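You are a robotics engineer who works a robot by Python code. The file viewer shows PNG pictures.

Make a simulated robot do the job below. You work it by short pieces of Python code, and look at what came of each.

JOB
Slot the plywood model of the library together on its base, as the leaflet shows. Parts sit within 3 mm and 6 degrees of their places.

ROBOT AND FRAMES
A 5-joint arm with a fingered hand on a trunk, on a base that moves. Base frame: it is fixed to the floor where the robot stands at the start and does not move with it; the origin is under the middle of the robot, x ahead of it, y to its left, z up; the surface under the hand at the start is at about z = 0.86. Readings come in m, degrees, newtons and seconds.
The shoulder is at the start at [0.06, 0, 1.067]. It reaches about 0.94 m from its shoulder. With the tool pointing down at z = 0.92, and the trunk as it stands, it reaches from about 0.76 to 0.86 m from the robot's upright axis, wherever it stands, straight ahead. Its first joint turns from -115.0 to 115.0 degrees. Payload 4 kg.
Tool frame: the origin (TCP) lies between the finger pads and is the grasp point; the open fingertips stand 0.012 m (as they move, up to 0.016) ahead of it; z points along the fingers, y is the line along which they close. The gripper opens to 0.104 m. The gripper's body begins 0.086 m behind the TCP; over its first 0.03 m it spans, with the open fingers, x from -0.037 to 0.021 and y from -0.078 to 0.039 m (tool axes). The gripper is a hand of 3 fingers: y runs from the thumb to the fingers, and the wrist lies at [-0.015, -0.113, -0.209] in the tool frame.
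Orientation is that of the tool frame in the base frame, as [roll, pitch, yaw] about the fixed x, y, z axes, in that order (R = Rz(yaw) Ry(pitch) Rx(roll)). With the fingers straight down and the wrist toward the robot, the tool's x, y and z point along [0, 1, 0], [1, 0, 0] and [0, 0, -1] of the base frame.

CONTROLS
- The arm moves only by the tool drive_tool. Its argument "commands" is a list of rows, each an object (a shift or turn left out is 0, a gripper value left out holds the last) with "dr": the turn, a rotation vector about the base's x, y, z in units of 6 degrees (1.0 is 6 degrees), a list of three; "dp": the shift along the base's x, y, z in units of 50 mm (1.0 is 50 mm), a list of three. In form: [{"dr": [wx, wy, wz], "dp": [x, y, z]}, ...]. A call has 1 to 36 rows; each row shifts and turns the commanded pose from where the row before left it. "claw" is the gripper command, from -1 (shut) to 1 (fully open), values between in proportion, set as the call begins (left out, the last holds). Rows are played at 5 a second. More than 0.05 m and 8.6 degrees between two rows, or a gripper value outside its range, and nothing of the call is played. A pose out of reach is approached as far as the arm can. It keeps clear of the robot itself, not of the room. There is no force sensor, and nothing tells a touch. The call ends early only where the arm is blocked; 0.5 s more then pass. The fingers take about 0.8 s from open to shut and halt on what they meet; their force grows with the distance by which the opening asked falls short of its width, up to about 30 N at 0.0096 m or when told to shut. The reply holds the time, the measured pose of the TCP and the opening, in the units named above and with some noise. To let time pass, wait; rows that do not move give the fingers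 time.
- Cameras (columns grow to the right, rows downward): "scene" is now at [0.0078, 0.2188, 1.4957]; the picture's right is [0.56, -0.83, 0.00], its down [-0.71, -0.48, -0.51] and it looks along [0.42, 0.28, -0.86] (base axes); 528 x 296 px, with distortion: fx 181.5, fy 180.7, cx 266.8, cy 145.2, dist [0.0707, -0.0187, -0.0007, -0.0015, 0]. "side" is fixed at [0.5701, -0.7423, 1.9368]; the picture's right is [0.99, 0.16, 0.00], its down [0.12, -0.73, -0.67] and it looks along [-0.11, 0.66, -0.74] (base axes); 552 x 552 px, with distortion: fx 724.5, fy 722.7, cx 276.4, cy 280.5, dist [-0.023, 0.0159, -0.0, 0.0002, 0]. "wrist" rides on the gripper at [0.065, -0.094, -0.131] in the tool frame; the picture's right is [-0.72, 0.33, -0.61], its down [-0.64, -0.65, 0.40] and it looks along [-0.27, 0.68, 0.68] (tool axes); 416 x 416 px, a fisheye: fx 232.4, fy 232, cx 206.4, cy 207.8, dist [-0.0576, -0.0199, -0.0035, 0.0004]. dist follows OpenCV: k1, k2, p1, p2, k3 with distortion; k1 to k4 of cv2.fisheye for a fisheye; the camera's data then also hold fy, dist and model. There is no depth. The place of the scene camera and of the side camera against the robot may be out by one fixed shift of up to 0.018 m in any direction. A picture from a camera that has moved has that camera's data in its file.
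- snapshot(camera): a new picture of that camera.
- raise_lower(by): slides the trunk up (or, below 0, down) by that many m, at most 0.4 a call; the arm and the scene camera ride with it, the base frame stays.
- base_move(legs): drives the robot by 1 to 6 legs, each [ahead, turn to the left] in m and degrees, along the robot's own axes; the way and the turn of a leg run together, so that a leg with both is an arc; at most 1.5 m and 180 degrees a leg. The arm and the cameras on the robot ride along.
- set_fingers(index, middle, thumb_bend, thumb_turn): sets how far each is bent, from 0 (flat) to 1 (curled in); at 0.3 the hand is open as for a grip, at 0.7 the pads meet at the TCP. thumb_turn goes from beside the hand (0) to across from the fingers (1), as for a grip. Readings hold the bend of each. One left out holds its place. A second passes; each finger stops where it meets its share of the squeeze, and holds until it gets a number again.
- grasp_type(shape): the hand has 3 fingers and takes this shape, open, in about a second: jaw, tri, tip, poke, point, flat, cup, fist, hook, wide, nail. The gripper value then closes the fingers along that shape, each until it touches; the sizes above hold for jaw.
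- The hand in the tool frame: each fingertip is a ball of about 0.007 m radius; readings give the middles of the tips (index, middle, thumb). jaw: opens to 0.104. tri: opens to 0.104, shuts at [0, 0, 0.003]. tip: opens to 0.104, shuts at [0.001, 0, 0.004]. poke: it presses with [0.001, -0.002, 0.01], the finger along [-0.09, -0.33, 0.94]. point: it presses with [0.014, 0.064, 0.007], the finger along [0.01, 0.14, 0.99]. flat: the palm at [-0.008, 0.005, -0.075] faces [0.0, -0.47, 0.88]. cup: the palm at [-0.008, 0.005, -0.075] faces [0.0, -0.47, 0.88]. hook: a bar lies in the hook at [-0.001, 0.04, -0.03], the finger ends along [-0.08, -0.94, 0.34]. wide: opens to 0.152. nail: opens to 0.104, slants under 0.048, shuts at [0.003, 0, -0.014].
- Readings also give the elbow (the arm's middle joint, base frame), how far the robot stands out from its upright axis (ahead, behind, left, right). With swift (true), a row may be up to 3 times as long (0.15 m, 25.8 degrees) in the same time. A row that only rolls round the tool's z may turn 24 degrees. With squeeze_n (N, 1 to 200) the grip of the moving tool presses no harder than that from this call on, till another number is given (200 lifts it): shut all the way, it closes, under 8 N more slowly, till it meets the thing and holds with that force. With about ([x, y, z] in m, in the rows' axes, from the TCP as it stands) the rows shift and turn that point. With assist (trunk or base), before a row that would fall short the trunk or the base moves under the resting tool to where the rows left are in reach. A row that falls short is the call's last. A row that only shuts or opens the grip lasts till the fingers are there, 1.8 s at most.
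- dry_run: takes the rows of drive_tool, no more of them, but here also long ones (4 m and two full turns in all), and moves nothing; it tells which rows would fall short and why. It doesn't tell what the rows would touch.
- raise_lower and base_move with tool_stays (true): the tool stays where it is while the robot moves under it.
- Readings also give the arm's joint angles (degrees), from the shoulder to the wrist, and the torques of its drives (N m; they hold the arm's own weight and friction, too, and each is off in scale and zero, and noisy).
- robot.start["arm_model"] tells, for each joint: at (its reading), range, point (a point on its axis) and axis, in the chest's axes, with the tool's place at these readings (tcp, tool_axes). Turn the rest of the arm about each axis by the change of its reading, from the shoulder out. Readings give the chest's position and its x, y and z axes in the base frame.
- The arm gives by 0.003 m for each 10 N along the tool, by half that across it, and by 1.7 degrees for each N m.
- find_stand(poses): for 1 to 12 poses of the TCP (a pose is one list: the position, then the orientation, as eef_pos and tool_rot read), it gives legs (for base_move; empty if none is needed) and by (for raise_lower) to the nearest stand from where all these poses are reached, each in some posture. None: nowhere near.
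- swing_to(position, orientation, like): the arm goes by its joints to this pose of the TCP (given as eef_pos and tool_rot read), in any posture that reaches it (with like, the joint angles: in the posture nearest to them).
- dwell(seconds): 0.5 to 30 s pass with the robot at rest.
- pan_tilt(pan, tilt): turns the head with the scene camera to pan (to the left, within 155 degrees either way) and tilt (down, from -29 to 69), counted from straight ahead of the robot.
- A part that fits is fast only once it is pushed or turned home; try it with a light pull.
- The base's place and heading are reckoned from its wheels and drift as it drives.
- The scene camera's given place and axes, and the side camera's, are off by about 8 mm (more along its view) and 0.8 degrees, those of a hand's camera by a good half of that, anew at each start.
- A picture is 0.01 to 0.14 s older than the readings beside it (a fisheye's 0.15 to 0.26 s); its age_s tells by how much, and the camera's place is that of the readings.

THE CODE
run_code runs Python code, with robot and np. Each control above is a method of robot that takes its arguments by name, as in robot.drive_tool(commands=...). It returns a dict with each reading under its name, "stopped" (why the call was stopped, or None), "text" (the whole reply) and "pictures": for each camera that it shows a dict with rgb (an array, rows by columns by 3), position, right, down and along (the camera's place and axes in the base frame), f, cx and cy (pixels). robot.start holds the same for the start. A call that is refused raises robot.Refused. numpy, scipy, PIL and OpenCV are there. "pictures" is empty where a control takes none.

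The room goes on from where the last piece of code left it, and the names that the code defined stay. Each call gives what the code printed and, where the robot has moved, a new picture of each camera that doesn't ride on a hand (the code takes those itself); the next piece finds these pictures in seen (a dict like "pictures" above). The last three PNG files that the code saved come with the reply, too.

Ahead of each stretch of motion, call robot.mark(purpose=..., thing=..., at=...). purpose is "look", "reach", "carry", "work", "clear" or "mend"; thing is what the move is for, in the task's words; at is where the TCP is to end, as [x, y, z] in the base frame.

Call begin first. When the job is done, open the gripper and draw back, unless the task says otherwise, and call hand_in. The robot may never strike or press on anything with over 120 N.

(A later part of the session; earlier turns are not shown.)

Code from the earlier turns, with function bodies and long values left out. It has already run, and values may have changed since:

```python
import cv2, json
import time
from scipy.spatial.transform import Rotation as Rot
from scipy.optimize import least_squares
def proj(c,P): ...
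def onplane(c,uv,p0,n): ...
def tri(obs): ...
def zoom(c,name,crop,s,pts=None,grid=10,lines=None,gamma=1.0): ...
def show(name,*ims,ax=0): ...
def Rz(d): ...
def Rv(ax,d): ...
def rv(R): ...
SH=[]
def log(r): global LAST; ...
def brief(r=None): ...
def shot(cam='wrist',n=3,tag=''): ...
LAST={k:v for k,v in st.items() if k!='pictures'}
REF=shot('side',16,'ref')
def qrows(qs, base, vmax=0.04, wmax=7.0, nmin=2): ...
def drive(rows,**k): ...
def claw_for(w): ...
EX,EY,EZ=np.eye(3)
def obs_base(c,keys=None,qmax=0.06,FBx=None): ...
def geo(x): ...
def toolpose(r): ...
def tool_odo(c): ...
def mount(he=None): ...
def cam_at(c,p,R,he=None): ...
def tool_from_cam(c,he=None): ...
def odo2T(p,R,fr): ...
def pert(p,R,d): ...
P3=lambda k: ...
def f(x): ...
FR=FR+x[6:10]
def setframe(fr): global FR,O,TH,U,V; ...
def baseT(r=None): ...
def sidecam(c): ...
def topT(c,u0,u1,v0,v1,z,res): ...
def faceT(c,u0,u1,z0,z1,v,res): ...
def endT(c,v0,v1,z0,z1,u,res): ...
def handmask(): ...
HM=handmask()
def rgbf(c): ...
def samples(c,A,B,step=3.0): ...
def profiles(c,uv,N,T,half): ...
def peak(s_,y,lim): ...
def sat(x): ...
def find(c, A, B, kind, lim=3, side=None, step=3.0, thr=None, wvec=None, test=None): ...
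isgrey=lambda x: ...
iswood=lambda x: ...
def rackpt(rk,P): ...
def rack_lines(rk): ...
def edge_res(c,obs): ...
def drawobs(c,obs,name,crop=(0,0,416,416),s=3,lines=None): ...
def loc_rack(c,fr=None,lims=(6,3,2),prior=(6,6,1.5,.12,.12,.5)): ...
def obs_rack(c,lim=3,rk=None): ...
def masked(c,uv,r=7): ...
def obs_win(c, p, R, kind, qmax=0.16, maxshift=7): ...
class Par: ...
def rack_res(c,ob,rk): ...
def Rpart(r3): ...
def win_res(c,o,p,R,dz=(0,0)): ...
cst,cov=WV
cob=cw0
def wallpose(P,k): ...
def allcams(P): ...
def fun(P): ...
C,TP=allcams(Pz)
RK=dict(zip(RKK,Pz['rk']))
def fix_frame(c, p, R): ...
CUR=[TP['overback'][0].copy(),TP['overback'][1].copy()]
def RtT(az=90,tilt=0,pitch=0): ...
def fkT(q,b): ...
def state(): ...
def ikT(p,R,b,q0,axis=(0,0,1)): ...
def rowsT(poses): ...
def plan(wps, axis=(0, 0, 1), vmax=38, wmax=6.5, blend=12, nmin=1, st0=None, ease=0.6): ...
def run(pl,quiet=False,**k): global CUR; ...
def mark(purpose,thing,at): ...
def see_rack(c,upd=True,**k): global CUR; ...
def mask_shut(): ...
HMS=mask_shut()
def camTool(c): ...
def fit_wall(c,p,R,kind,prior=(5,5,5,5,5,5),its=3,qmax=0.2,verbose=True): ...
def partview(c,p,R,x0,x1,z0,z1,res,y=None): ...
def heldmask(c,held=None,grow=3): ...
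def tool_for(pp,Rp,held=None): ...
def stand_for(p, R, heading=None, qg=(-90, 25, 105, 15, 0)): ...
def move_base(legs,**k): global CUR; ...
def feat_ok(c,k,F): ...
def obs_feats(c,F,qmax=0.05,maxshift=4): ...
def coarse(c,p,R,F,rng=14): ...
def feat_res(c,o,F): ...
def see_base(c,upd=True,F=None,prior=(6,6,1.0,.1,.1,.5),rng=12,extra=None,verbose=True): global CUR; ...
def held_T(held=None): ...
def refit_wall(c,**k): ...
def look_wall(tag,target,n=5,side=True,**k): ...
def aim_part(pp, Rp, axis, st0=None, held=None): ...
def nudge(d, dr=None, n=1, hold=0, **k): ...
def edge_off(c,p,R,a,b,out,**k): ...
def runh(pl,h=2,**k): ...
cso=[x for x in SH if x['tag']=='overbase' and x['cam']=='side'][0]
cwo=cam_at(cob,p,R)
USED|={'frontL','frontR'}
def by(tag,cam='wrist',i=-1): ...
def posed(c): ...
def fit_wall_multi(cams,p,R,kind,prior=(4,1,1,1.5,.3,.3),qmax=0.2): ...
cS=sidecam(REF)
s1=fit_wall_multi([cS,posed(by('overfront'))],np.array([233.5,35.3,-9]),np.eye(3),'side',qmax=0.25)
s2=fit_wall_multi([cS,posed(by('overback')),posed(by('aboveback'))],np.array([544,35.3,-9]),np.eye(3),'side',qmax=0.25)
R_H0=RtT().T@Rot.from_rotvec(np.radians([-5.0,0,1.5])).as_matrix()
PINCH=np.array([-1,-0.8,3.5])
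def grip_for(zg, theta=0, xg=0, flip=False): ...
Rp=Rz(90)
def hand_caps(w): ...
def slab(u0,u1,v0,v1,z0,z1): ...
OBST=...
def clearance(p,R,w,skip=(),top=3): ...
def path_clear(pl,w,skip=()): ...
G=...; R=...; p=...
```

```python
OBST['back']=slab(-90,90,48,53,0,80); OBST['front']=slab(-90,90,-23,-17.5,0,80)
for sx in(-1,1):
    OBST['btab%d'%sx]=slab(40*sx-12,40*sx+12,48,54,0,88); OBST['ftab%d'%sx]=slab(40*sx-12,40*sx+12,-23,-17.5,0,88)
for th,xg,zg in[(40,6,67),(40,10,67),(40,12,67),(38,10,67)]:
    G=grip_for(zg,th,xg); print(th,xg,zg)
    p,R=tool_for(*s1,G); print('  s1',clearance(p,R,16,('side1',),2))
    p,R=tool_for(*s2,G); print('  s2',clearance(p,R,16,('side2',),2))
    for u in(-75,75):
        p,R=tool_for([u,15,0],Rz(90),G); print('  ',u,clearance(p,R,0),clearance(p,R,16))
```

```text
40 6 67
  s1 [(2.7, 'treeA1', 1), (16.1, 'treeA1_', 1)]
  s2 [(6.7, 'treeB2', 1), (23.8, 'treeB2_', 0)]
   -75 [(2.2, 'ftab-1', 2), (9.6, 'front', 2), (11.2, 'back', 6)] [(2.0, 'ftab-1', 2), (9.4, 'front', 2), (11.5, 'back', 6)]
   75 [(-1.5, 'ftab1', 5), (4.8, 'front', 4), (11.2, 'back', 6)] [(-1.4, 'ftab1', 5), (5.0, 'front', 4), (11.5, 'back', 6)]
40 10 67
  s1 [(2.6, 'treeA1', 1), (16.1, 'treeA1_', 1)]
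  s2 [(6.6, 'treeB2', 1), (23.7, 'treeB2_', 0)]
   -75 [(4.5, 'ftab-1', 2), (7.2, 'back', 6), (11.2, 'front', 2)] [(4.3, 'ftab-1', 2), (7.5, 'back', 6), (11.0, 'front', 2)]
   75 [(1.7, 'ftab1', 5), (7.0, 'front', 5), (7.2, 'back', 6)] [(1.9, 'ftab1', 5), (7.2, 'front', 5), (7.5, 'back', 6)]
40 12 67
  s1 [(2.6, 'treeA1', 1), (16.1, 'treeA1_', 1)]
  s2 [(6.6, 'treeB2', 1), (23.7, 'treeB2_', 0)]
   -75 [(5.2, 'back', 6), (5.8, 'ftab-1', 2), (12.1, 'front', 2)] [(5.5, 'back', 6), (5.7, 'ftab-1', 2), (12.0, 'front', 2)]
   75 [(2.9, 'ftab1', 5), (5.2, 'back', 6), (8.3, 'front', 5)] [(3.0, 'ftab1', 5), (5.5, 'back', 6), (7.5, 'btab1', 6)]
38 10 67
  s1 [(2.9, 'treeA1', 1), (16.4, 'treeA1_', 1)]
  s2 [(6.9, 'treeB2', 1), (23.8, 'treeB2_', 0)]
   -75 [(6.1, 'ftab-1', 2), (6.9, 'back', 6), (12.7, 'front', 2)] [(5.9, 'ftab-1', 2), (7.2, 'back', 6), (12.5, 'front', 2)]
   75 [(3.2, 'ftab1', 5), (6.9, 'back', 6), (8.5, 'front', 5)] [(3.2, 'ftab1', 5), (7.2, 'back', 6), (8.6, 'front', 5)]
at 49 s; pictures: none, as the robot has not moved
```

```python
GS=grip_for(67,39,11)
mark('clear','front wall',[0,-20,125])
p=CUR[0]; run(plan([(p+[0,0,2.2],None,3)],ease=0),quiet=True); CUR[0]=p.copy()
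drive([dict(dp=[0,0,0])],claw=claw_for(0.018))
pS,RS=tool_for(*s1,GS); d,q,l,b1=stand_for(pS,RS); print(d,q,l)
pre=pS+[-d,0,62]
pl=plan([(p+[0,0,32],None,25),(p+[25,5,62],None),(pre+[-120,-15,15],None),(pre,RS)],blend=25) if False else None
def plan_j(first,p1,R1,q1g,axis=(0,0,1),last=None,vmax=0.042,wmax=7.5):
    # straight start (list of tool positions), then through joint space to the pose, optionally through poses just before it
    q,b=state(); p0,R0=fkT(q,b); qs=[q]
    for pp in first:
        pp,RR=pp if isinstance(pp,tuple) else (pp,R0)
        qs.append(ikT(pp,RR,b,qs[-1])[0])
    qe,dd,e=ikT(p1,R1,b,q1g,axis); assert e<0.05
    for pp in (last or []): qs.append(ikT(pp,R1,b,qe,axis)[0])
    qs.append(qe); bm=(b[0]/1000,b[1]/1000,b[2],b[3]/1000)
    rows=qrows(qs,bm,vmax,wmax); poses=[(p0,R0)]
    for r in rows: poses.append((poses[-1][0]+np.array(r['dp'])*50,Rot.from_rotvec(np.radians(np.array(r['dr'])*6)).as_matrix()@poses[-1][1]))
    return dict(rows=rowsT(poses),end=poses[-1],q=qe,left=dd,poses=poses,b=b)
pl=plan_j([p+[0,0,20],p+[0,0,50]],pre,RS,q)
print(len(pl['rows']),pl['left'],[np.round(x[0]).tolist() for x in pl['poses']]); print(path_clear(pl,18,('front','ftab-1','ftab1')))
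print(robot.dry_run(commands=pl['rows'])['text'])
```

```text
-194.59949303449795 [-54.67814842  38.04261271  96.3786535  -10.3879162  -49.19970938] -5.276523913991853e-06
19 0.00461332313472973 [[1.0, -18.0, 75.0], [1.0, -18.0, 88.0], [1.0, -19.0, 107.0], [1.0, -17.0, 126.0], [2.0, -7.0, 137.0], [6.0, 4.0, 149.0], [14.0, 16.0, 162.0], [26.0, 28.0, 175.0], [44.0, 41.0, 188.0], [67.0, 52.0, 199.0], [96.0, 62.0, 207.0], [130.0, 71.0, 211.0], [169.0, 77.0, 212.0], [212.0, 80.0, 208.0], [256.0, 79.0, 199.0], [301.0, 75.0, 186.0], [343.0, 67.0, 171.0], [381.0, 57.0, 153.0], [413.0, 45.0, 136.0], [437.0, 35.0, 122.0]]
[(33.8, 'btab1', 7), (42.7, 'btab1', 7)]
every row is in reach
fingertips at the last pose, as now bent (base frame): [[0.639, 0.019, 0.985], [0.649, 0.009, 0.996], [0.62, -0.008, 0.987]]
at 51 s; pictures: scene, side
```

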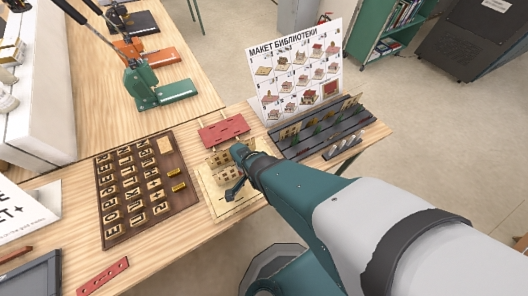

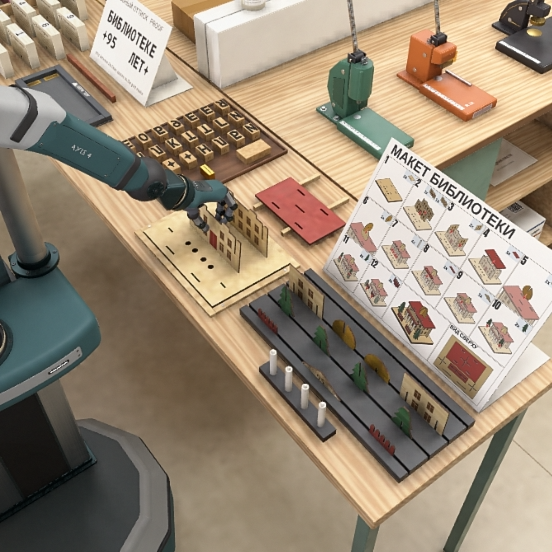

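```python
pl=plan([(p+[0,0,48],None,25),(pre,RS)],blend=25,vmax=42)
print(len(pl['rows']),path_clear(pl,18,('front','ftab-1','ftab1')))
mark('reach','side wall',pS)
run(pl)
def drive_base(legs,settle=True,**k):
    r=move_base(legs,**k)
    if settle: log(robot.dwell(seconds=0.5))
    return r
drive_base([[d/1000,0]])
c=shot('wrist',5,'overside1'); c['mask']=HM; cW=see_rack(c,prior=(8,8,2,.15,.15,.5),lims=(8,4,2))
cs=shot('side',4,'overside1')
zoom(c,'a.png',(0,60,330,416),3,grid=20,gamma=0.8,lines=[proj(cW,np.linspace(*v[:2],30)) for v in rack_lines(RK).values()])
```

```text
17 [(32.5, 'back', 4), (35.9, 'treeA1', 0)]
aim [436.9  35.1 122.3] left 0.00 rows 17
t 54.6 eef [437.1  34.1 119.6] [173.0, 38.7, 134.0] open 0.0189 q [-54.6, 32.2, 94.9, -3.0, -49.0] tq [0.36, -23.38, -7.95, -0.8, 0.13] base [-0.0986, -0.0704, -43.5] chestz 1.0662
t 56.2 eef [242.9  34.  120.2] [172.9, 38.6, 134.0] open 0.0189 q [-54.6, 32.2, 94.9, -3.0, -49.0] tq [-1.15, -23.09, -8.74, -0.69, 0.14] base [-0.24, 0.0639, -43.6] chestz 1.0666
seen [243.9  37.  119.9] turn [  5.9  -38.79  -0.24] corr [-0.    3.07 -1.03  0.03 -0.   -0.15] n [('g0', 22), ('g1', 38), ('g2', 5), ('g3', 29), ('B', 21)]
at 57 s; pictures: scene, side, a.png
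```

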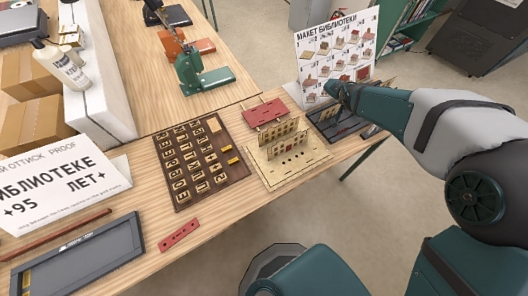

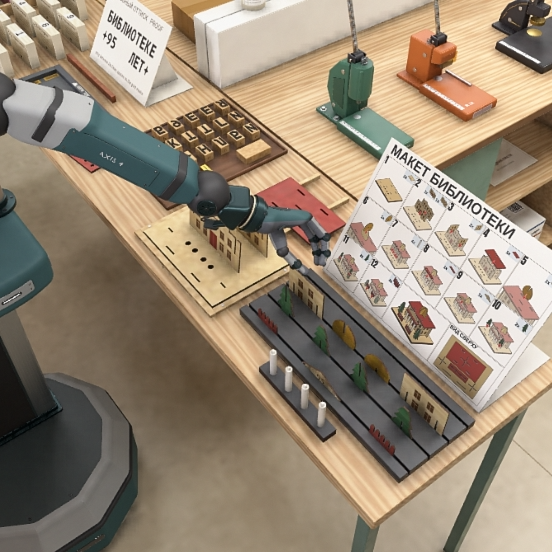

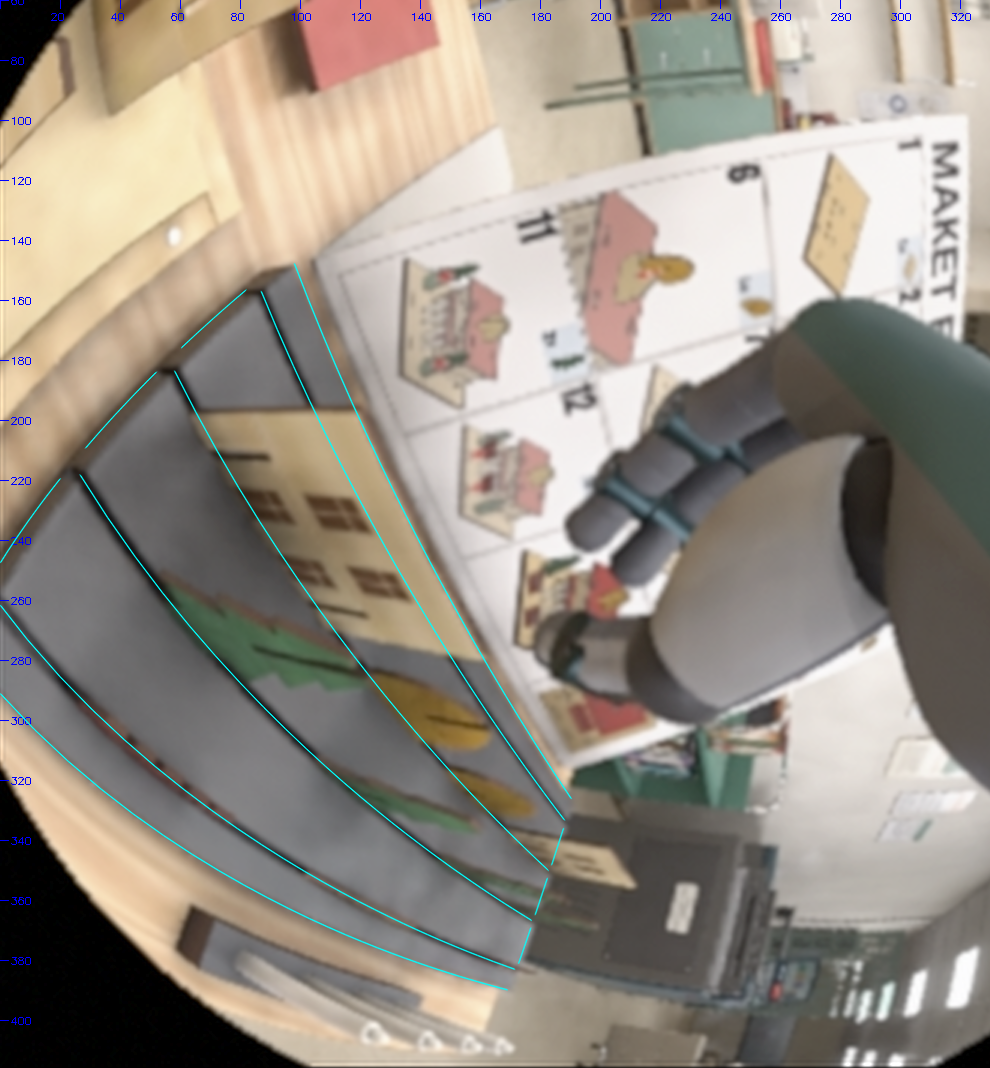

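```python
def see_rack(c,upd=True,walls=(),lims=(6,3,2),prior=(6,6,1.0,.12,.12,.5),x0=None):
    global CUR
    p0,R0=odo2T(*tool_odo(c),FR); x=np.zeros(6) if x0 is None else np.array(x0,float)
    for lim in lims:
        cW=cam_at(c,*pert(p0,R0,x)); ob=obs_rack(cW,lim); ow=[obs_win(cW,pp,RR,k,qmax=0.16,maxshift=10) for pp,RR,k in walls]
        def f(x):
            cW=cam_at(c,*pert(p0,R0,x)); return np.concatenate([edge_res(cW,ob)/0.7,x/prior]+[win_res(cW,o,w[0],w[1]) for o,w in zip(ow,walls)])
        s_=least_squares(f,x,loss='soft_l1'); x=s_.x
    p,R=pert(p0,R0,x); cW=cam_at(c,p,R); c['pose']=(p,R); sd=np.sqrt(np.diag(np.linalg.inv(s_.jac.T@s_.jac)))
    print('seen',np.round(p,1),'turn',np.round(rv(R@RtT().T),2),'corr',np.round(x,2),'sd',np.round(sd[:3],1),[(o[0],len(o[1])) for o in ob],[{i:np.round(v['d'],1).tolist() for i,v in o.items()} for o in ow])
    if upd: fix_frame(c,p,R); CUR=[p.copy(),R.copy()]
    return cW
cW=see_rack(c,walls=[(*s1,'side')],lims=(3,3,2,2),prior=(8,3,1.5,.12,.12,.3))
cS=sidecam(cs); tp=CUR[0]+(np.array(LAST['fingertips'])*1000+[0,0,3])@CUR[1].T
show('a.png',zoom(c,None,(0,130,230,350),3.5,grid=20,gamma=0.8,lines=[proj(cW,np.linspace(*v[:2],30)) for v in rack_lines(RK).values()]),zoom(cS,None,(270,220,340,300),9,pts=proj(cS,tp)),ax=1)
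print(stand_for(pS,RS))
```

```text
seen [239.9  36.8 119.5] turn [  6.06 -38.82  -0.31] corr [-4.01 -0.18 -1.18  0.2  -0.03 -0.02] sd [0.4 0.3 0.4] [('g0', 24), ('g1', 36), ('g2', 4), ('g3', 28), ('B', 23)] [{1: [-0.2, 0.3], 3: [-0.1, 0.4]}]
(np.float64(6.308210557981006), array([-54.80272999,  37.36616813,  97.25204612, -10.58485705,
       -49.19969711]), np.float64(-1.5297325458793812e-05), array([-2.30660141e+02, -5.17792948e+02, -1.51230976e-01,  1.95947233e+02]))
at 57 s; pictures: a.png
```

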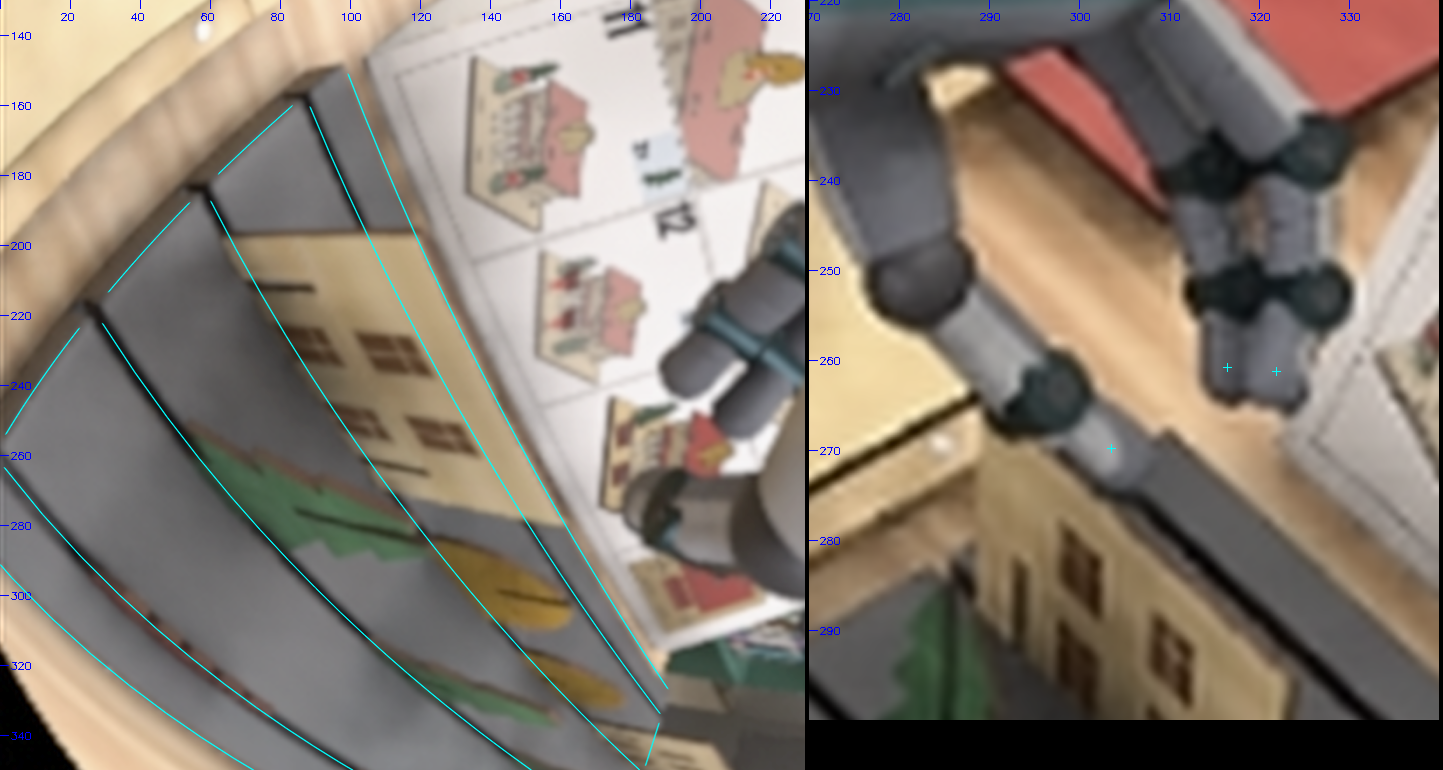

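```python
pl=plan([(pS+[0,0,28],RS),(pS,RS,18)],blend=8); print(pl['left'],path_clear(pl,18,('side1',)))
r=run(pl)
r=drive([dict(dp=[0,0,0])],claw=-1); print(r['fingertips']); brief()
c=shot('wrist',4,'gripside1'); c['mask']=HMS; cs=shot('side',3,'gripside1')
show('a.png',zoom(c,None,(40,130,290,380),3,grid=20,gamma=0.8),zoom(cs,None,(265,240,345,330),8),ax=1)
```

```text
-0.4256701590196467 [(2.3, 'treeA1', 1), (6.1, 'treeA1', 1)]
aim [242.3  35.1  60.3] left -0.43 rows 4
t 57.9 eef [243.1  36.2  59.5] [173.1, 38.7, 133.9] open 0.0189 q [-54.3, 37.9, 96.4, -10.1, -49.1] tq [-0.73, -24.25, -7.71, -0.79, 0.07] base [-0.2399, 0.0638, -43.6] chestz 1.0668
[[0.0061, 0.0043, 0.0042], [-0.0097, 0.0057, 0.0033], [0.0002, -0.0074, 0.0025]]
t 59.3 eef [243.   36.3  59.9] [173.1, 38.7, 133.9] open 0.0 q [-54.3, 37.9, 96.3, -10.1, -49.1] tq [0.03, -23.4, -7.63, -0.82, 0.12] base [-0.2399, 0.0638, -43.6] chestz 1.0668
at 59 s; pictures: scene, side, a.png
```

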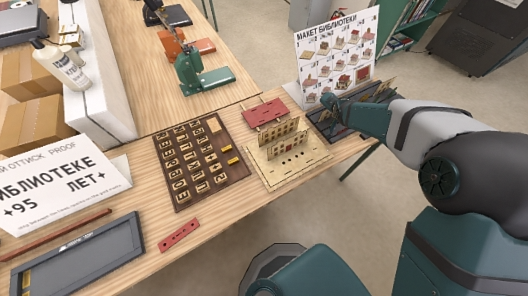

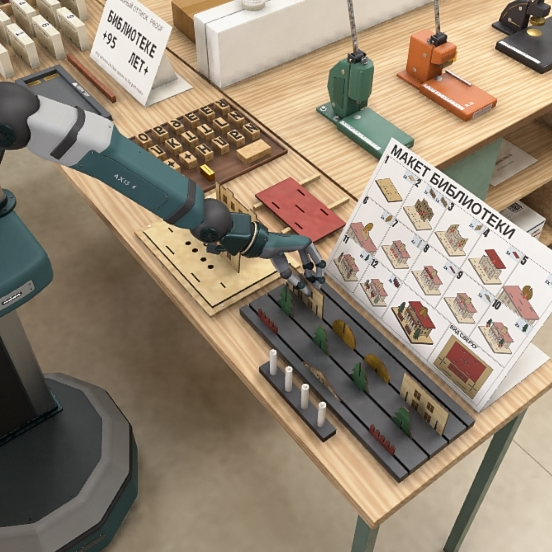

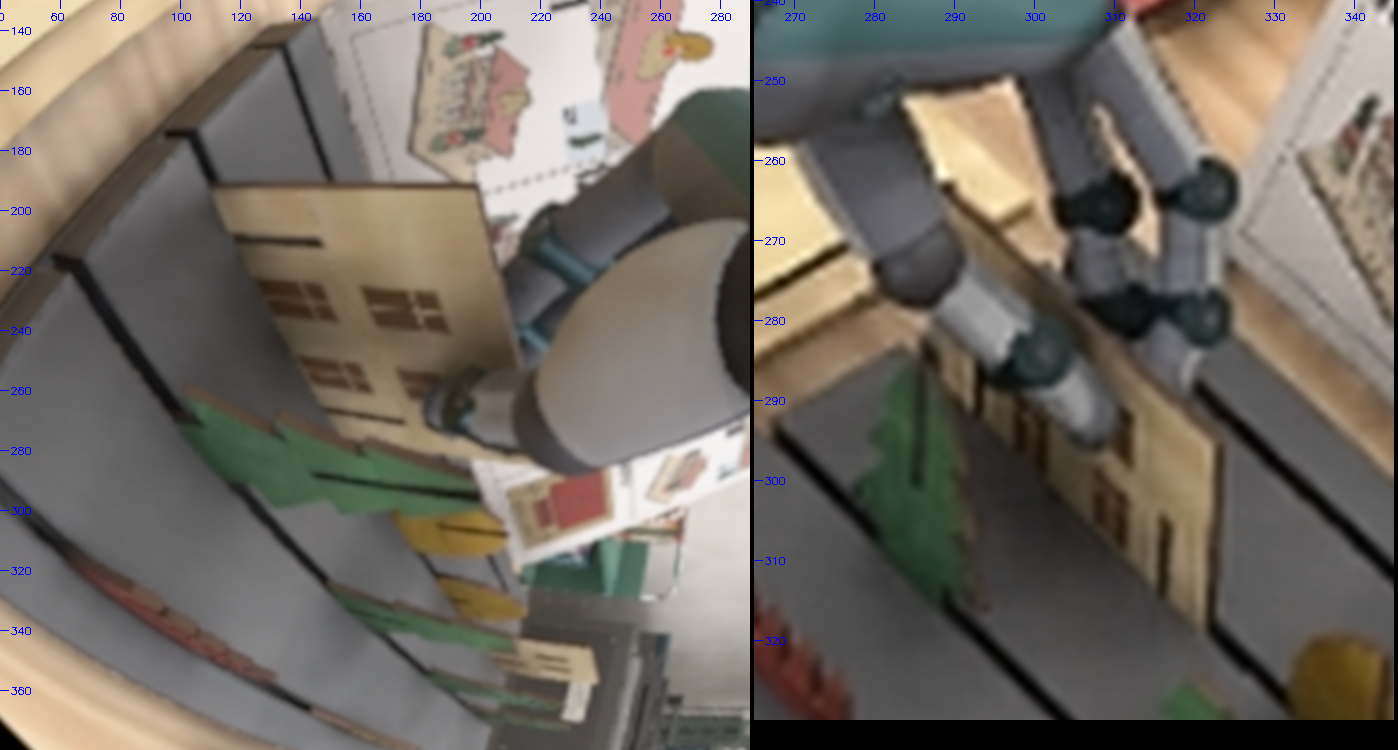

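```python
HELD=dict(kind='side',p=GS['p'].copy(),R=GS['R'].copy(),box=(-50,50,0,80))
mark('carry','side wall',[-75,23,70])
p=CUR[0]; q,b=state(); sh=np.array([b[0]+60,b[1],0]); rad=(p-sh)*[1,1,0]; rad/=np.linalg.norm(rad)
pl=plan([(p+[0,0,22],None,14),(p+[0,0,105],None),(p+[0,0,125]-rad*140,None)],blend=25); print(pl['q'],pl['left'])
runh(pl,1)
c=shot('wrist',5,'liftside1'); refit_wall(c); print(rv(GS['R'].T@HELD['R']))
c2=camTool(c)
show('a.png',zoom(c,None,(70,150,270,330),4,grid=20,gamma=0.8),partview(c2,HELD['p'],HELD['R'],-60,60,-10,90,0.15),ax=1)
```

```text
[-54.68054232   6.06609347 121.07930223  -3.11075714 -49.19897374] 0.3537436159767282
aim [157.7 -76.5 185.3] left 0.35 rows 11
t 61.7 eef [156.8 -75.9 186.5] [173.1, 38.7, 134.3] open 0.0 q [-54.7, 6.0, 121.1, -3.0, -49.1] tq [0.3, -14.46, -8.49, -0.78, 0.03] base [-0.2399, 0.0638, -43.6] chestz 1.0668
windows [0, 2] rms px 0.01 sd [1.17 2.7  4.24 3.9  1.4  2.94]
in hand [48.41 -7.42 48.41] moved [-1.23 -1.36 -0.  ] [ 0.57 -1.63  0.37]
[ 0.57270449 -1.63057892  0.36735648]
at 62 s; pictures: scene, side, a.png
```

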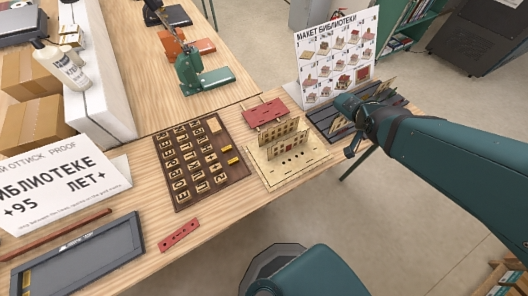

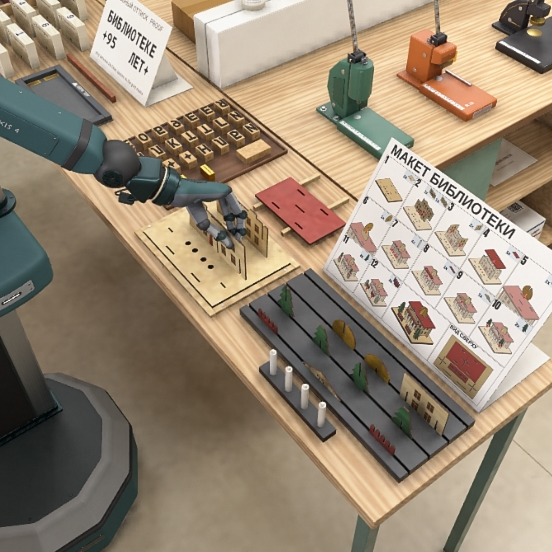

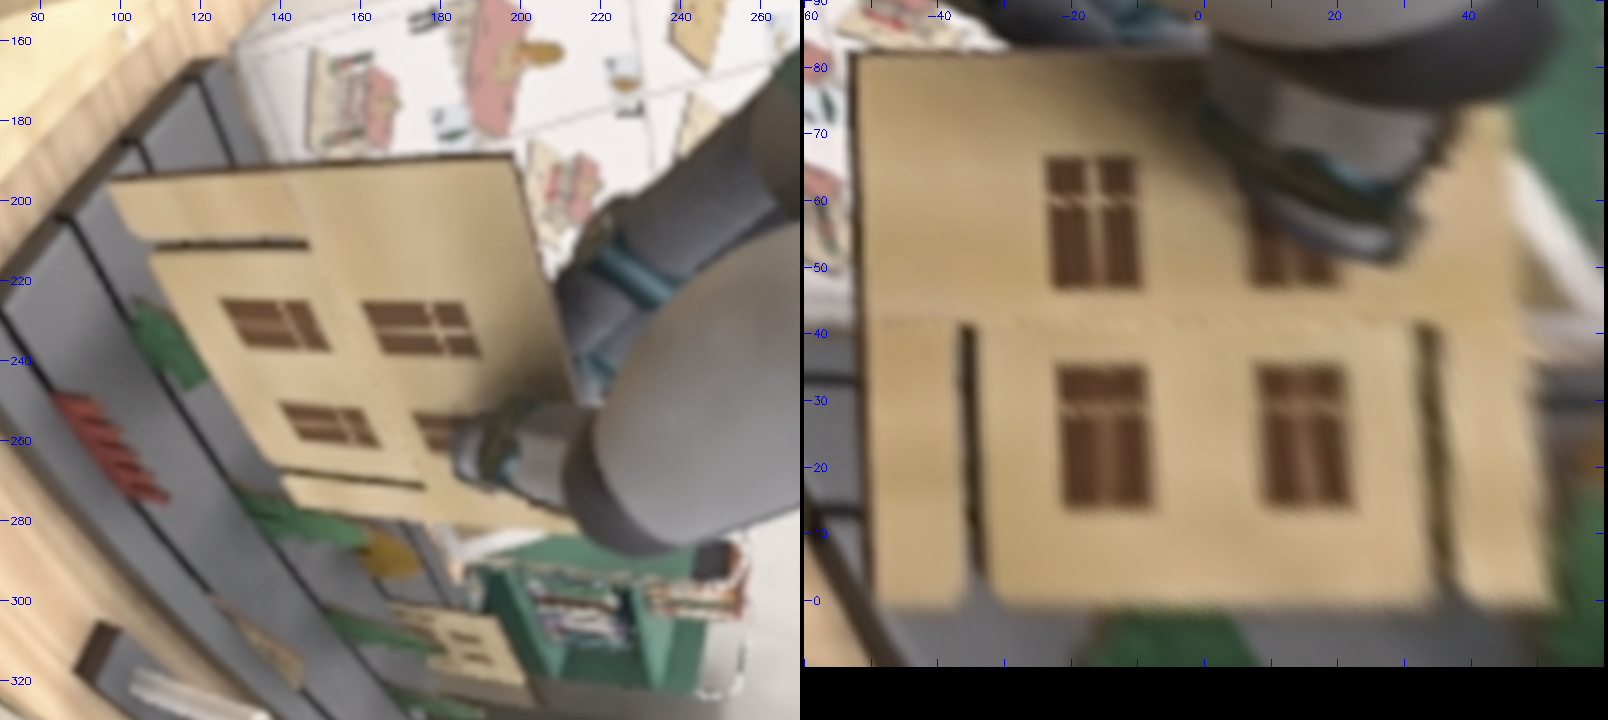

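```python
def subdiv(P,step=6.,closed=True):
    P=np.asarray(P,float); Q=[]; n=len(P)
    for i in range(n if closed else n-1):
        a,b=P[i],P[(i+1)%n]; k=max(1,int(np.ceil(np.linalg.norm(b-a)/step))); Q+=[a+(b-a)*j/k for j in range(k)]
    return np.array(Q if closed else Q+[P[-1]])
def rectp(x,z,w,h): return [(x-w/2,z-h/2),(x+w/2,z-h/2),(x+w/2,z+h/2),(x-w/2,z+h/2)]
def panes(x,z): return [rectp(x+sx*3.65,z+dz,5.7,h) for sx in(-1,1) for dz,h in((-3.6,12.8),(7.1,5.8))]
def mirror(half): return list(half)+[(-x,z) for x,z in half[::-1] if abs(x)>1e-9]
MOD={}
MOD['side']=dict(poly=mirror([(31.4,0),(33.35,4),(33.35,40.2),(36.65,40.2),(36.65,4),(38.6,0),(50,0),(50,80)]),marks=sum([panes(x,z) for x in(-15,15) for z in(25,56)],[]),t=3)
lw=mirror([(28,0),(28,-7),(29,-8),(51,-8),(52,-7),(52,0),(90,0),(90,80),(78.6,80),(76.65,76),(76.65,40),(73.35,40),(73.35,76),(71.4,80),(52,80),(52,87),(51,88),(29,88),(28,87),(28,80)])
MOD['back']=dict(poly=lw,marks=sum([panes(x,z) for x in(-56,-28,0,28,56) for z in(25,56)],[]),t=3)
MOD['front']=dict(poly=lw,marks=sum([panes(x,z) for x in(-56,-30,30,56) for z in(25,56)],[]),marks2=[rectp(-6.6,20,11.8,40),rectp(6.6,20,11.8,40)],t=3)
SS=8
def prims_plate(c,p,R,m):
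    # labels: 1 face, 2 side band, 3 top band, 4 marks, 5 other marks, 0 background
    cp=R.T@(np.asarray(c['position'])-p); sy=np.sign(cp[1]); h=m['t']/2; out=[]
    def pj(Q,y): return proj(c,p+np.c_[Q[:,0],np.full(len(Q),y),Q[:,1]]@R.T)
    Q=m.get('_q')
    if Q is None: Q=m['_q']=subdiv(m['poly'])
    f=pj(Q,sy*h); b=pj(Q,-sy*h); D=np.roll(Q,-1,0)-Q; n=np.c_[D[:,1],-D[:,0]]/(np.linalg.norm(D,axis=1)[:,None]+1e-9)
    vis=((cp[[0,2]]-Q)*n).sum(1)>0; j=(np.arange(len(Q))+1)%len(Q); up=(np.c_[n[:,0],np.zeros(len(n)),n[:,1]]@R.T)@c.get('up',EZ)
    for i in np.where(vis)[0]: out.append((3 if up[i]>0.5 else 2,np.array([f[i],f[j[i]],b[j[i]],b[i]])))
    out.append((1,f))
    for key,lab in(('marks',4),('marks2',5)):
        if m.get(key):
            if '_'+key not in m: L=[subdiv(x,12) for x in m[key]]; m['_'+key]=(np.vstack(L),np.cumsum([len(x) for x in L])[:-1])
            for x in np.split(pj(m['_'+key][0],sy*h),m['_'+key][1]): out.append((lab,x))
    return out
def coverage(prims,roi,sig,nl=6):
    x0,y0,x1,y1=roi; L=np.zeros(((y1-y0)*SS,(x1-x0)*SS),np.uint8)
    for lab,uv in prims:
        if (uv<-900).any(): continue
        cv2.fillPoly(L,[np.round((((uv-[x0,y0])+0.5)*SS-0.5)*16).astype(np.int32)],int(lab),cv2.LINE_8,4)
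    C=np.zeros((nl,y1-y0,x1-x0),np.float32); used={l for l,_ in prims}
    for l in range(1,nl):
        if l in used: C[l]=cv2.GaussianBlur(cv2.resize(cv2.compare(L,l,cv2.CMP_EQ),(x1-x0,y1-y0),interpolation=cv2.INTER_AREA).astype(np.float32)/255,(0,0),sig)
    C[0]=1-C[1:].sum(0); return C
def nconv(I,w,sigs):
    num=0;den=0
    for k,s_ in enumerate(sigs):
        g_=0.05**k; num=num+g_*cv2.GaussianBlur(I*w[...,None],(0,0),s_); den=den+g_*cv2.GaussianBlur(w,(0,0),s_)
    return (num+1e-7*I)/(den[...,None]+1e-7)
class View:
    def __init__(s,c,primf,mask=None,weight=1.0):
        s.c=c; s.primf=primf; s.mask=mask; s.weight=weight; s.sig=0.8 if c['model']=='fisheye' else 0.38
    def prepare(s,x,blur=0):
        pr=s.primf(s.c,x); uv=np.vstack([u for l,u in pr if (u>-900).all()]); H,W_=s.c['rgb'].shape[:2]
        lo=np.maximum(np.floor(uv.min(0))-9,0).astype(int); hi=np.minimum(np.ceil(uv.max(0))+10,[W_,H]).astype(int); s.roi=(lo[0],lo[1],hi[0],hi[1])
        I=rgbf(s.c)[lo[1]:hi[1],lo[0]:hi[0]].copy(); ok=np.ones(I.shape[:2],np.float32) if s.mask is None else (~s.mask[lo[1]:hi[1],lo[0]:hi[0]]).astype(np.float32)
        if blur: I=nconv(I,ok,[blur])
        s.s=np.hypot(s.sig,blur); C=coverage(pr,s.roi,s.s); s.I=I; s.ok=ok
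        pure=lambda l,t:ok*np.clip((C[l]-t)/(1-t),0,1)**2
        wg=pure(0,0.93); G=nconv(I,wg,[1.3,3,8]); F=nconv(I,pure(1,0.85)+1e-3*ok*C[1]**4,[2.5,6,15])
        var=nconv((I-G)**2,wg,[2,5]).mean(-1)
        col=np.zeros((6,)+I.shape,np.float32); col[0]=G; col[1]=F
        Fm=(F*(C[1]*ok)[...,None]).sum((0,1))/((C[1]*ok).sum()+1e-6); rest=I-C[0][...,None]*G-C[1][...,None]*F
        A=C[2:].reshape(4,-1).T; w=(ok/(1+var*C[0]/40)).ravel(); pri=np.array([[70,48,35],[105,75,60],Fm*[.45,.33,.33],Fm*[.6,.22,.27]],float)
        if hasattr(s,'pri'): pri=s.pri
        k=np.linalg.solve((A*w[:,None]).T@A+0.3*np.eye(4),(A*w[:,None]).T@rest.reshape(-1,3)+0.3*pri); s.k=k
        for l in range(4): col[2+l]=k[l]
        s.col=col; s.sel=(C.max(0)<0.995)&(ok>0); s.sn=np.sqrt(25+2.5*var*np.clip(C[0]*2,0,1))[s.sel][:,None]; s.C=C
    def model(s,x):
        C=coverage(s.primf(s.c,x),s.roi,s.s); return (C[:,s.sel][...,None]*s.col[:,s.sel]).sum(0)
    def res(s,x): return (s.model(x)-s.I[s.sel])/s.sn
def fit_views(views,n,prior,steps,blurs=(2,1.2,0.6,0,0,0,0),extra=None,x0=None):
    x=np.zeros(n) if x0 is None else np.array(x0,float); prior=np.asarray(prior,float)
    for bl in blurs:
        Hs=np.diag(1/prior**2); gs=x/prior**2
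        for v in views:
            v.prepare(x,bl); r=v.res(x); w=np.repeat(1/(1+(r**2).mean(1)/2.5),3)*0.06*v.weight/(1+bl*bl); r=r.ravel()
            J=np.stack([(v.res(x+e*h)-v.res(x-e*h)).ravel()/(2*h) for e,h in zip(np.eye(n),steps)],1)
            Hs=Hs+(J*w[:,None]).T@J; gs=gs+(J*w[:,None]).T@r; v.rms=np.sqrt(np.median(r**2))*1.48
        if extra:
            r=extra(x); J=np.stack([(extra(x+e*1e-3)-r)/1e-3 for e in np.eye(n)],1); Hs=Hs+J.T@J; gs=gs+J.T@r
        dx=-np.linalg.solve(Hs,gs); x=x+dx*1.15
    return x,np.sqrt(np.diag(np.linalg.inv(Hs))),dx
def ppert(p,R,x,cen): 
    R1=R@Rot.from_rotvec(np.radians(x[3:6])).as_matrix(); return p+R@x[:3]+R@cen-R1@cen,R1
def fit_part(cams,p,R,m,prior=(3,3,3,4,4,4),cen=None,verbose=True,**k):
    # shifts and turns are in the part's own axes, about the point cen
    if cen is None: q=np.array(m['poly']); cen=np.array([0,0,(q[:,1].min()+q[:,1].max())/2])
    views=[View(c,lambda c,x:m.get('primf',prims_plate)(c,*ppert(p,R,x,cen),m),c.get('mask')) for c in cams]
    x,sd,dx=fit_views(views,6,prior,[.2,.2,.3,.4,.4,.4],**k)
    if verbose: print('fit',np.round(x,2),'sd',np.round(sd,2),'last',np.round(abs(dx).max(),2),'rms',[round(float(v.rms),2) for v in views])
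    return ppert(p,R,x,cen),views
def overlay(c,p,R,m,crop=None,s=6,gamma=0.85,name=None,more=()):
    pr=m.get('primf',prims_plate)(c,p,R,m); L=[(np.vstack([u,u[:1]]),(0,255,255)) for l,u in pr if l==1]
    uv=np.vstack([u for l,u in pr])
    if crop is None: crop=tuple(np.r_[np.floor(uv.min(0))-8,np.ceil(uv.max(0))+8].astype(int))
    return zoom(c,name,crop,s,grid=0,gamma=gamma,lines=L+list(more))
def resid_img(v,s=6):
    M=(v.C[...,None]*v.col).sum(0); d=np.clip(128+2.5*(v.I-M)*v.ok[...,None],0,255).astype(np.uint8); return cv2.resize(d,None,fx=s,fy=s,interpolation=cv2.INTER_NEAREST)
c2=camTool(c); c2['mask']=HMS; c2['up']=CUR[1].T@EZ
t=time.time(); (ph,Rh),vs=fit_part([c2],HELD['p'],HELD['R'],MOD['side']); print(time.time()-t,vs[0].k)
(ph,Rh),vs=fit_part([c2],ph,Rh,MOD['side'],blurs=(0,0,0,0)); print(ph,rv(GS['R'].T@Rh))
show('a.png',overlay(c2,ph,Rh,MOD['side'],s=5),resid_img(vs[0],5),ax=1)
```

```text
fit [ 0.05  0.86 -0.27 -2.07 -0.59 -0.06] sd [0.06 0.05 0.05 0.05 0.05 0.04] last 0.03 rms [1.16]
4.203542947769165 [[ 71.07722758  56.49906625  41.2672793 ]
 [135.77804611 112.53749996  84.10830053]
 [ 74.2034355   48.43191323  31.74189053]
 [111.64959412  35.25140472  32.72514862]]
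fit [-0.05 -0.05  0.02  0.04 -0.04  0.  ] sd [0.06 0.06 0.05 0.05 0.04 0.04] last 0.01 rms [1.16]
[48.17836627 -8.06039906 48.80798507] [-1.45272717 -2.26503317  0.27986298]
at 62 s; pictures: a.png
```

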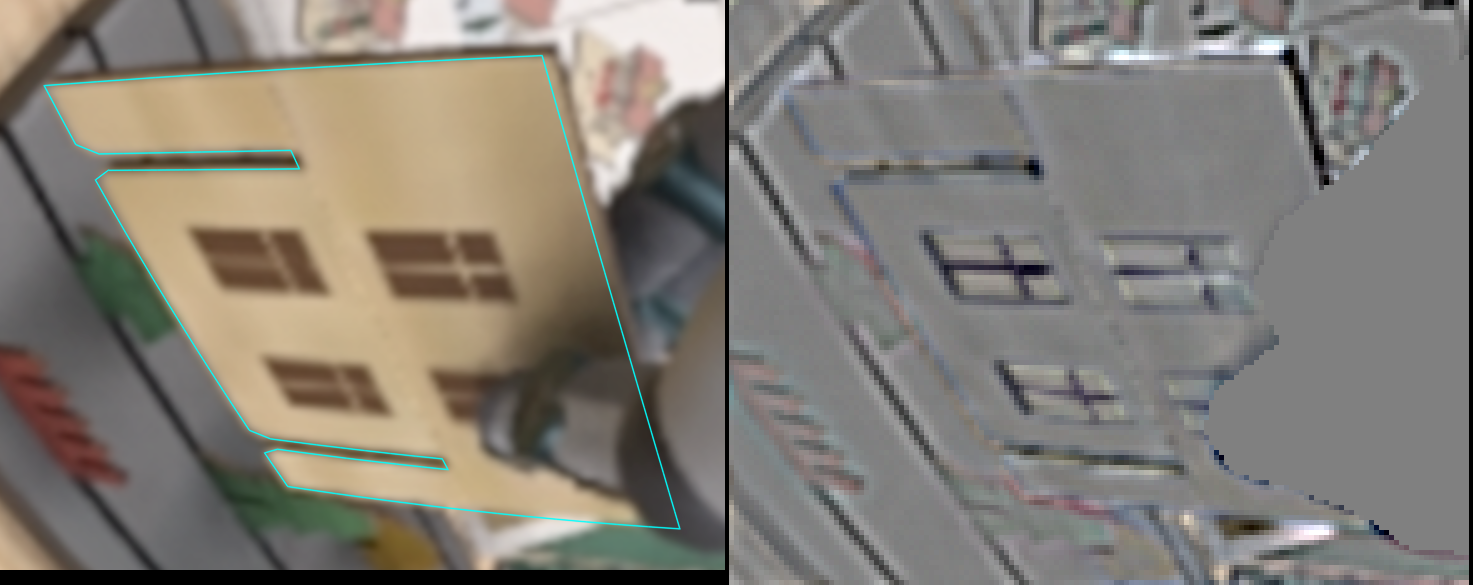

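```python
def panes(x,z,h=20,w=13,bar=1.3,f=0.68):
    zb=z-h/2+f*h; pw=(w-bar)/2
    return [rectp(x+sx*(bar+pw)/2,(a+b)/2,pw,b-a) for sx in(-1,1) for a,b in((z-h/2,zb-bar/2),(zb+bar/2,z+h/2))]
def side_model(g=np.zeros(12)):
    H,Wd,sd,sw,z1,h1,z2,h2,bar,wx,t,ww=np.array([80,50,40.2,1.65,25,22,56,20,1.3,15,3,13])+g
    return dict(poly=mirror([(35-sw-2,0),(35-sw,4),(35-sw,sd),(35+sw,sd),(35+sw,4),(35+sw+2,0),(Wd,0),(Wd,H)]),marks=sum([panes(x,z,h,ww,bar) for x in(-wx,wx) for z,h in((z1,h1),(z2,h2))],[]),t=t)
cen=np.array([0,0,40.]); v=View(c2,lambda c,x:prims_plate(c,*ppert(ph,Rh,x,cen),side_model(x[6:])),HMS)
x,sd,dx=fit_views([v],18,[3,3,3,3,3,3]+[1]*12,[.2,.2,.3,.4,.4,.4]+[.25]*12,blurs=(0,)*6); print(np.round(x[:6],2),np.round(np.array([80,50,40.2,1.65,25,22,56,20,1.3,15,3,13])+x[6:],2),np.round(sd[6:],2),v.rms)
show('a.png',resid_img(v,6))
```

```text
[ 0.33  0.04  0.11 -0.44  0.37  0.13] [80.56 50.31 40.64  1.66 24.2  20.78 55.47 19.61  0.9  14.96  2.4  13.53] [0.16 0.04 0.17 0.03 0.08 0.08 0.11 0.08 0.03 0.03 0.05 0.05] 0.87419724
at 62 s; pictures: a.png
```

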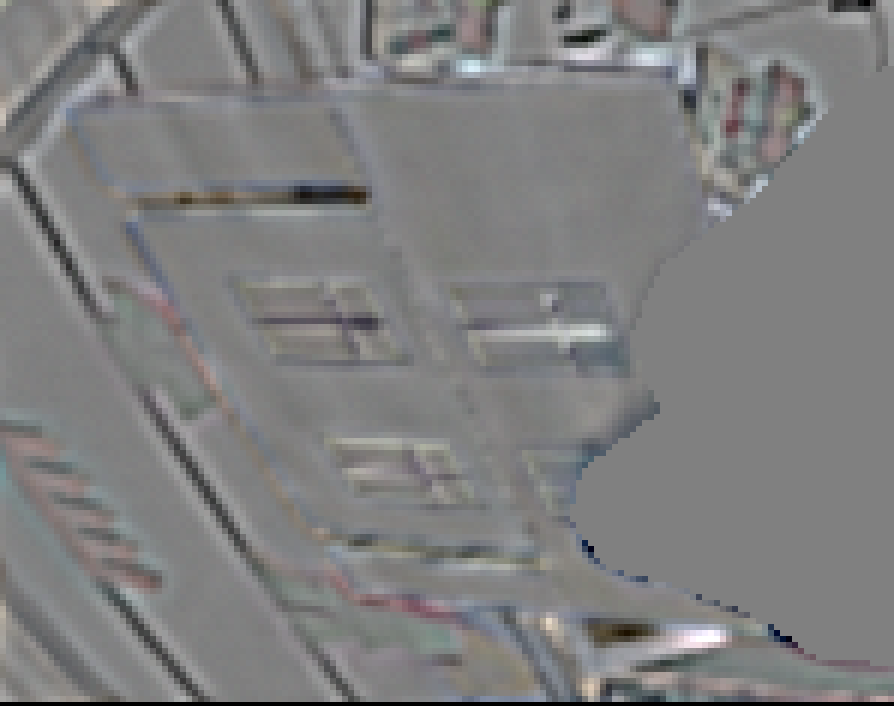

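```python
GG=np.array([80.3,50.2,40.4,1.65,24.4,21,55.6,19.7,1.0,15,2.7,13.4])-np.array([80,50,40.2,1.65,25,22,56,20,1.3,15,3,13])
MOD['side']=side_model(GG)
wins=lambda xs:sum([panes(x,z,h,13.4,1.0) for x in xs for z,h in((24.8,21),(56,19.7))],[])
MOD['back']=dict(poly=lw,marks=wins((-56,-28,0,28,56)),t=2.8); MOD['front']=dict(poly=lw,marks=wins((-56,-30,30,56)),marks2=[rectp(-6.6,20,11.8,40),rectp(6.6,20,11.8,40)],t=2.8)
def refit(c,blurs=(1,0.5,0,0,0),prior=(2,2,2,3,3,3),mask=None,verbose=False):
    c2=camTool(c); c2['mask']=HMS if mask is None else mask; c2['up']=CUR[1].T@EZ
    (p,R),vs=fit_part([c2],HELD['p'],HELD['R'],MOD[HELD['kind']],prior=prior,blurs=blurs,verbose=verbose)
    print('in hand',np.round(p,2),'moved',np.round(HELD['R'].T@(p-HELD['p']),2),np.round(rv(HELD['R'].T@R),2),'rms %.2f'%vs[0].rms); HELD.update(p=p,R=R); c['held']=dict(HELD); return c2,vs[0]
HELD.update(p=ph,R=Rh); refit(c)
c['mask']=heldmask(c,grow=4)
p,R=tool_for([-75,15,0],Rz(90)); a=stand_for(p,R,heading=50,qg=(-90,45,70,0,-50)); print(a,clearance(p,R,0),baseT())
```

```text
in hand [48.09 -8.16 48.83] moved [ 0.09 -0.1   0.03] [-0.4   0.33  0.06] rms 0.92
(np.float64(827.5512635788338), array([-95.77623998,  71.12345031,  31.49360095,  21.52152613,
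       -46.49311266]), np.float64(-0.007289906252669364), array([ 590.57254515, -519.7772692 ,   50.        ,  196.15609821])) [(5.1, 'back', 6), (6.4, 'ftab-1', 2), (12.5, 'front', 2)] [-2.38503389e+02 -5.16646263e+02 -1.92358135e-01  1.97684630e+02]
at 62 s; pictures: none, as the robot has not moved
```

```python
b=baseT()
r=drive_base([[a[0]/1000,0],[0,50-b[2]]])
c=shot('wrist',4,'turned1'); refit(c); c['mask']=heldmask(c,grow=4)
print(baseT(),CUR[0])
cW=cam_at(c,*odo2T(*tool_odo(c),FR))
zoom(c,'a.png',(0,0,416,416),2.6,grid=20,gamma=0.8,lines=[proj(cW,np.linspace(*v[:2],30)) for v in rack_lines(RK).values()])
```

```text
t 68.7 eef [518.4  66.6 186.4] [173.3, 38.8, -176.0] open 0.0 q [-54.7, 6.1, 121.0, -2.7, -49.3] tq [0.17, -13.3, -8.74, -0.81, 0.08] base [0.3689, -0.5139, 6.4] chestz 1.0661
in hand [48.34 -6.06 48.8 ] moved [-0.28  2.09  0.12] [ 1.49  0.1  -2.66] rms 0.92
[ 597.49448523 -520.70630826   49.35147757  196.98462984] [518.37235613  66.56005268 186.38462984]
at 69 s; pictures: scene, side, a.png
```

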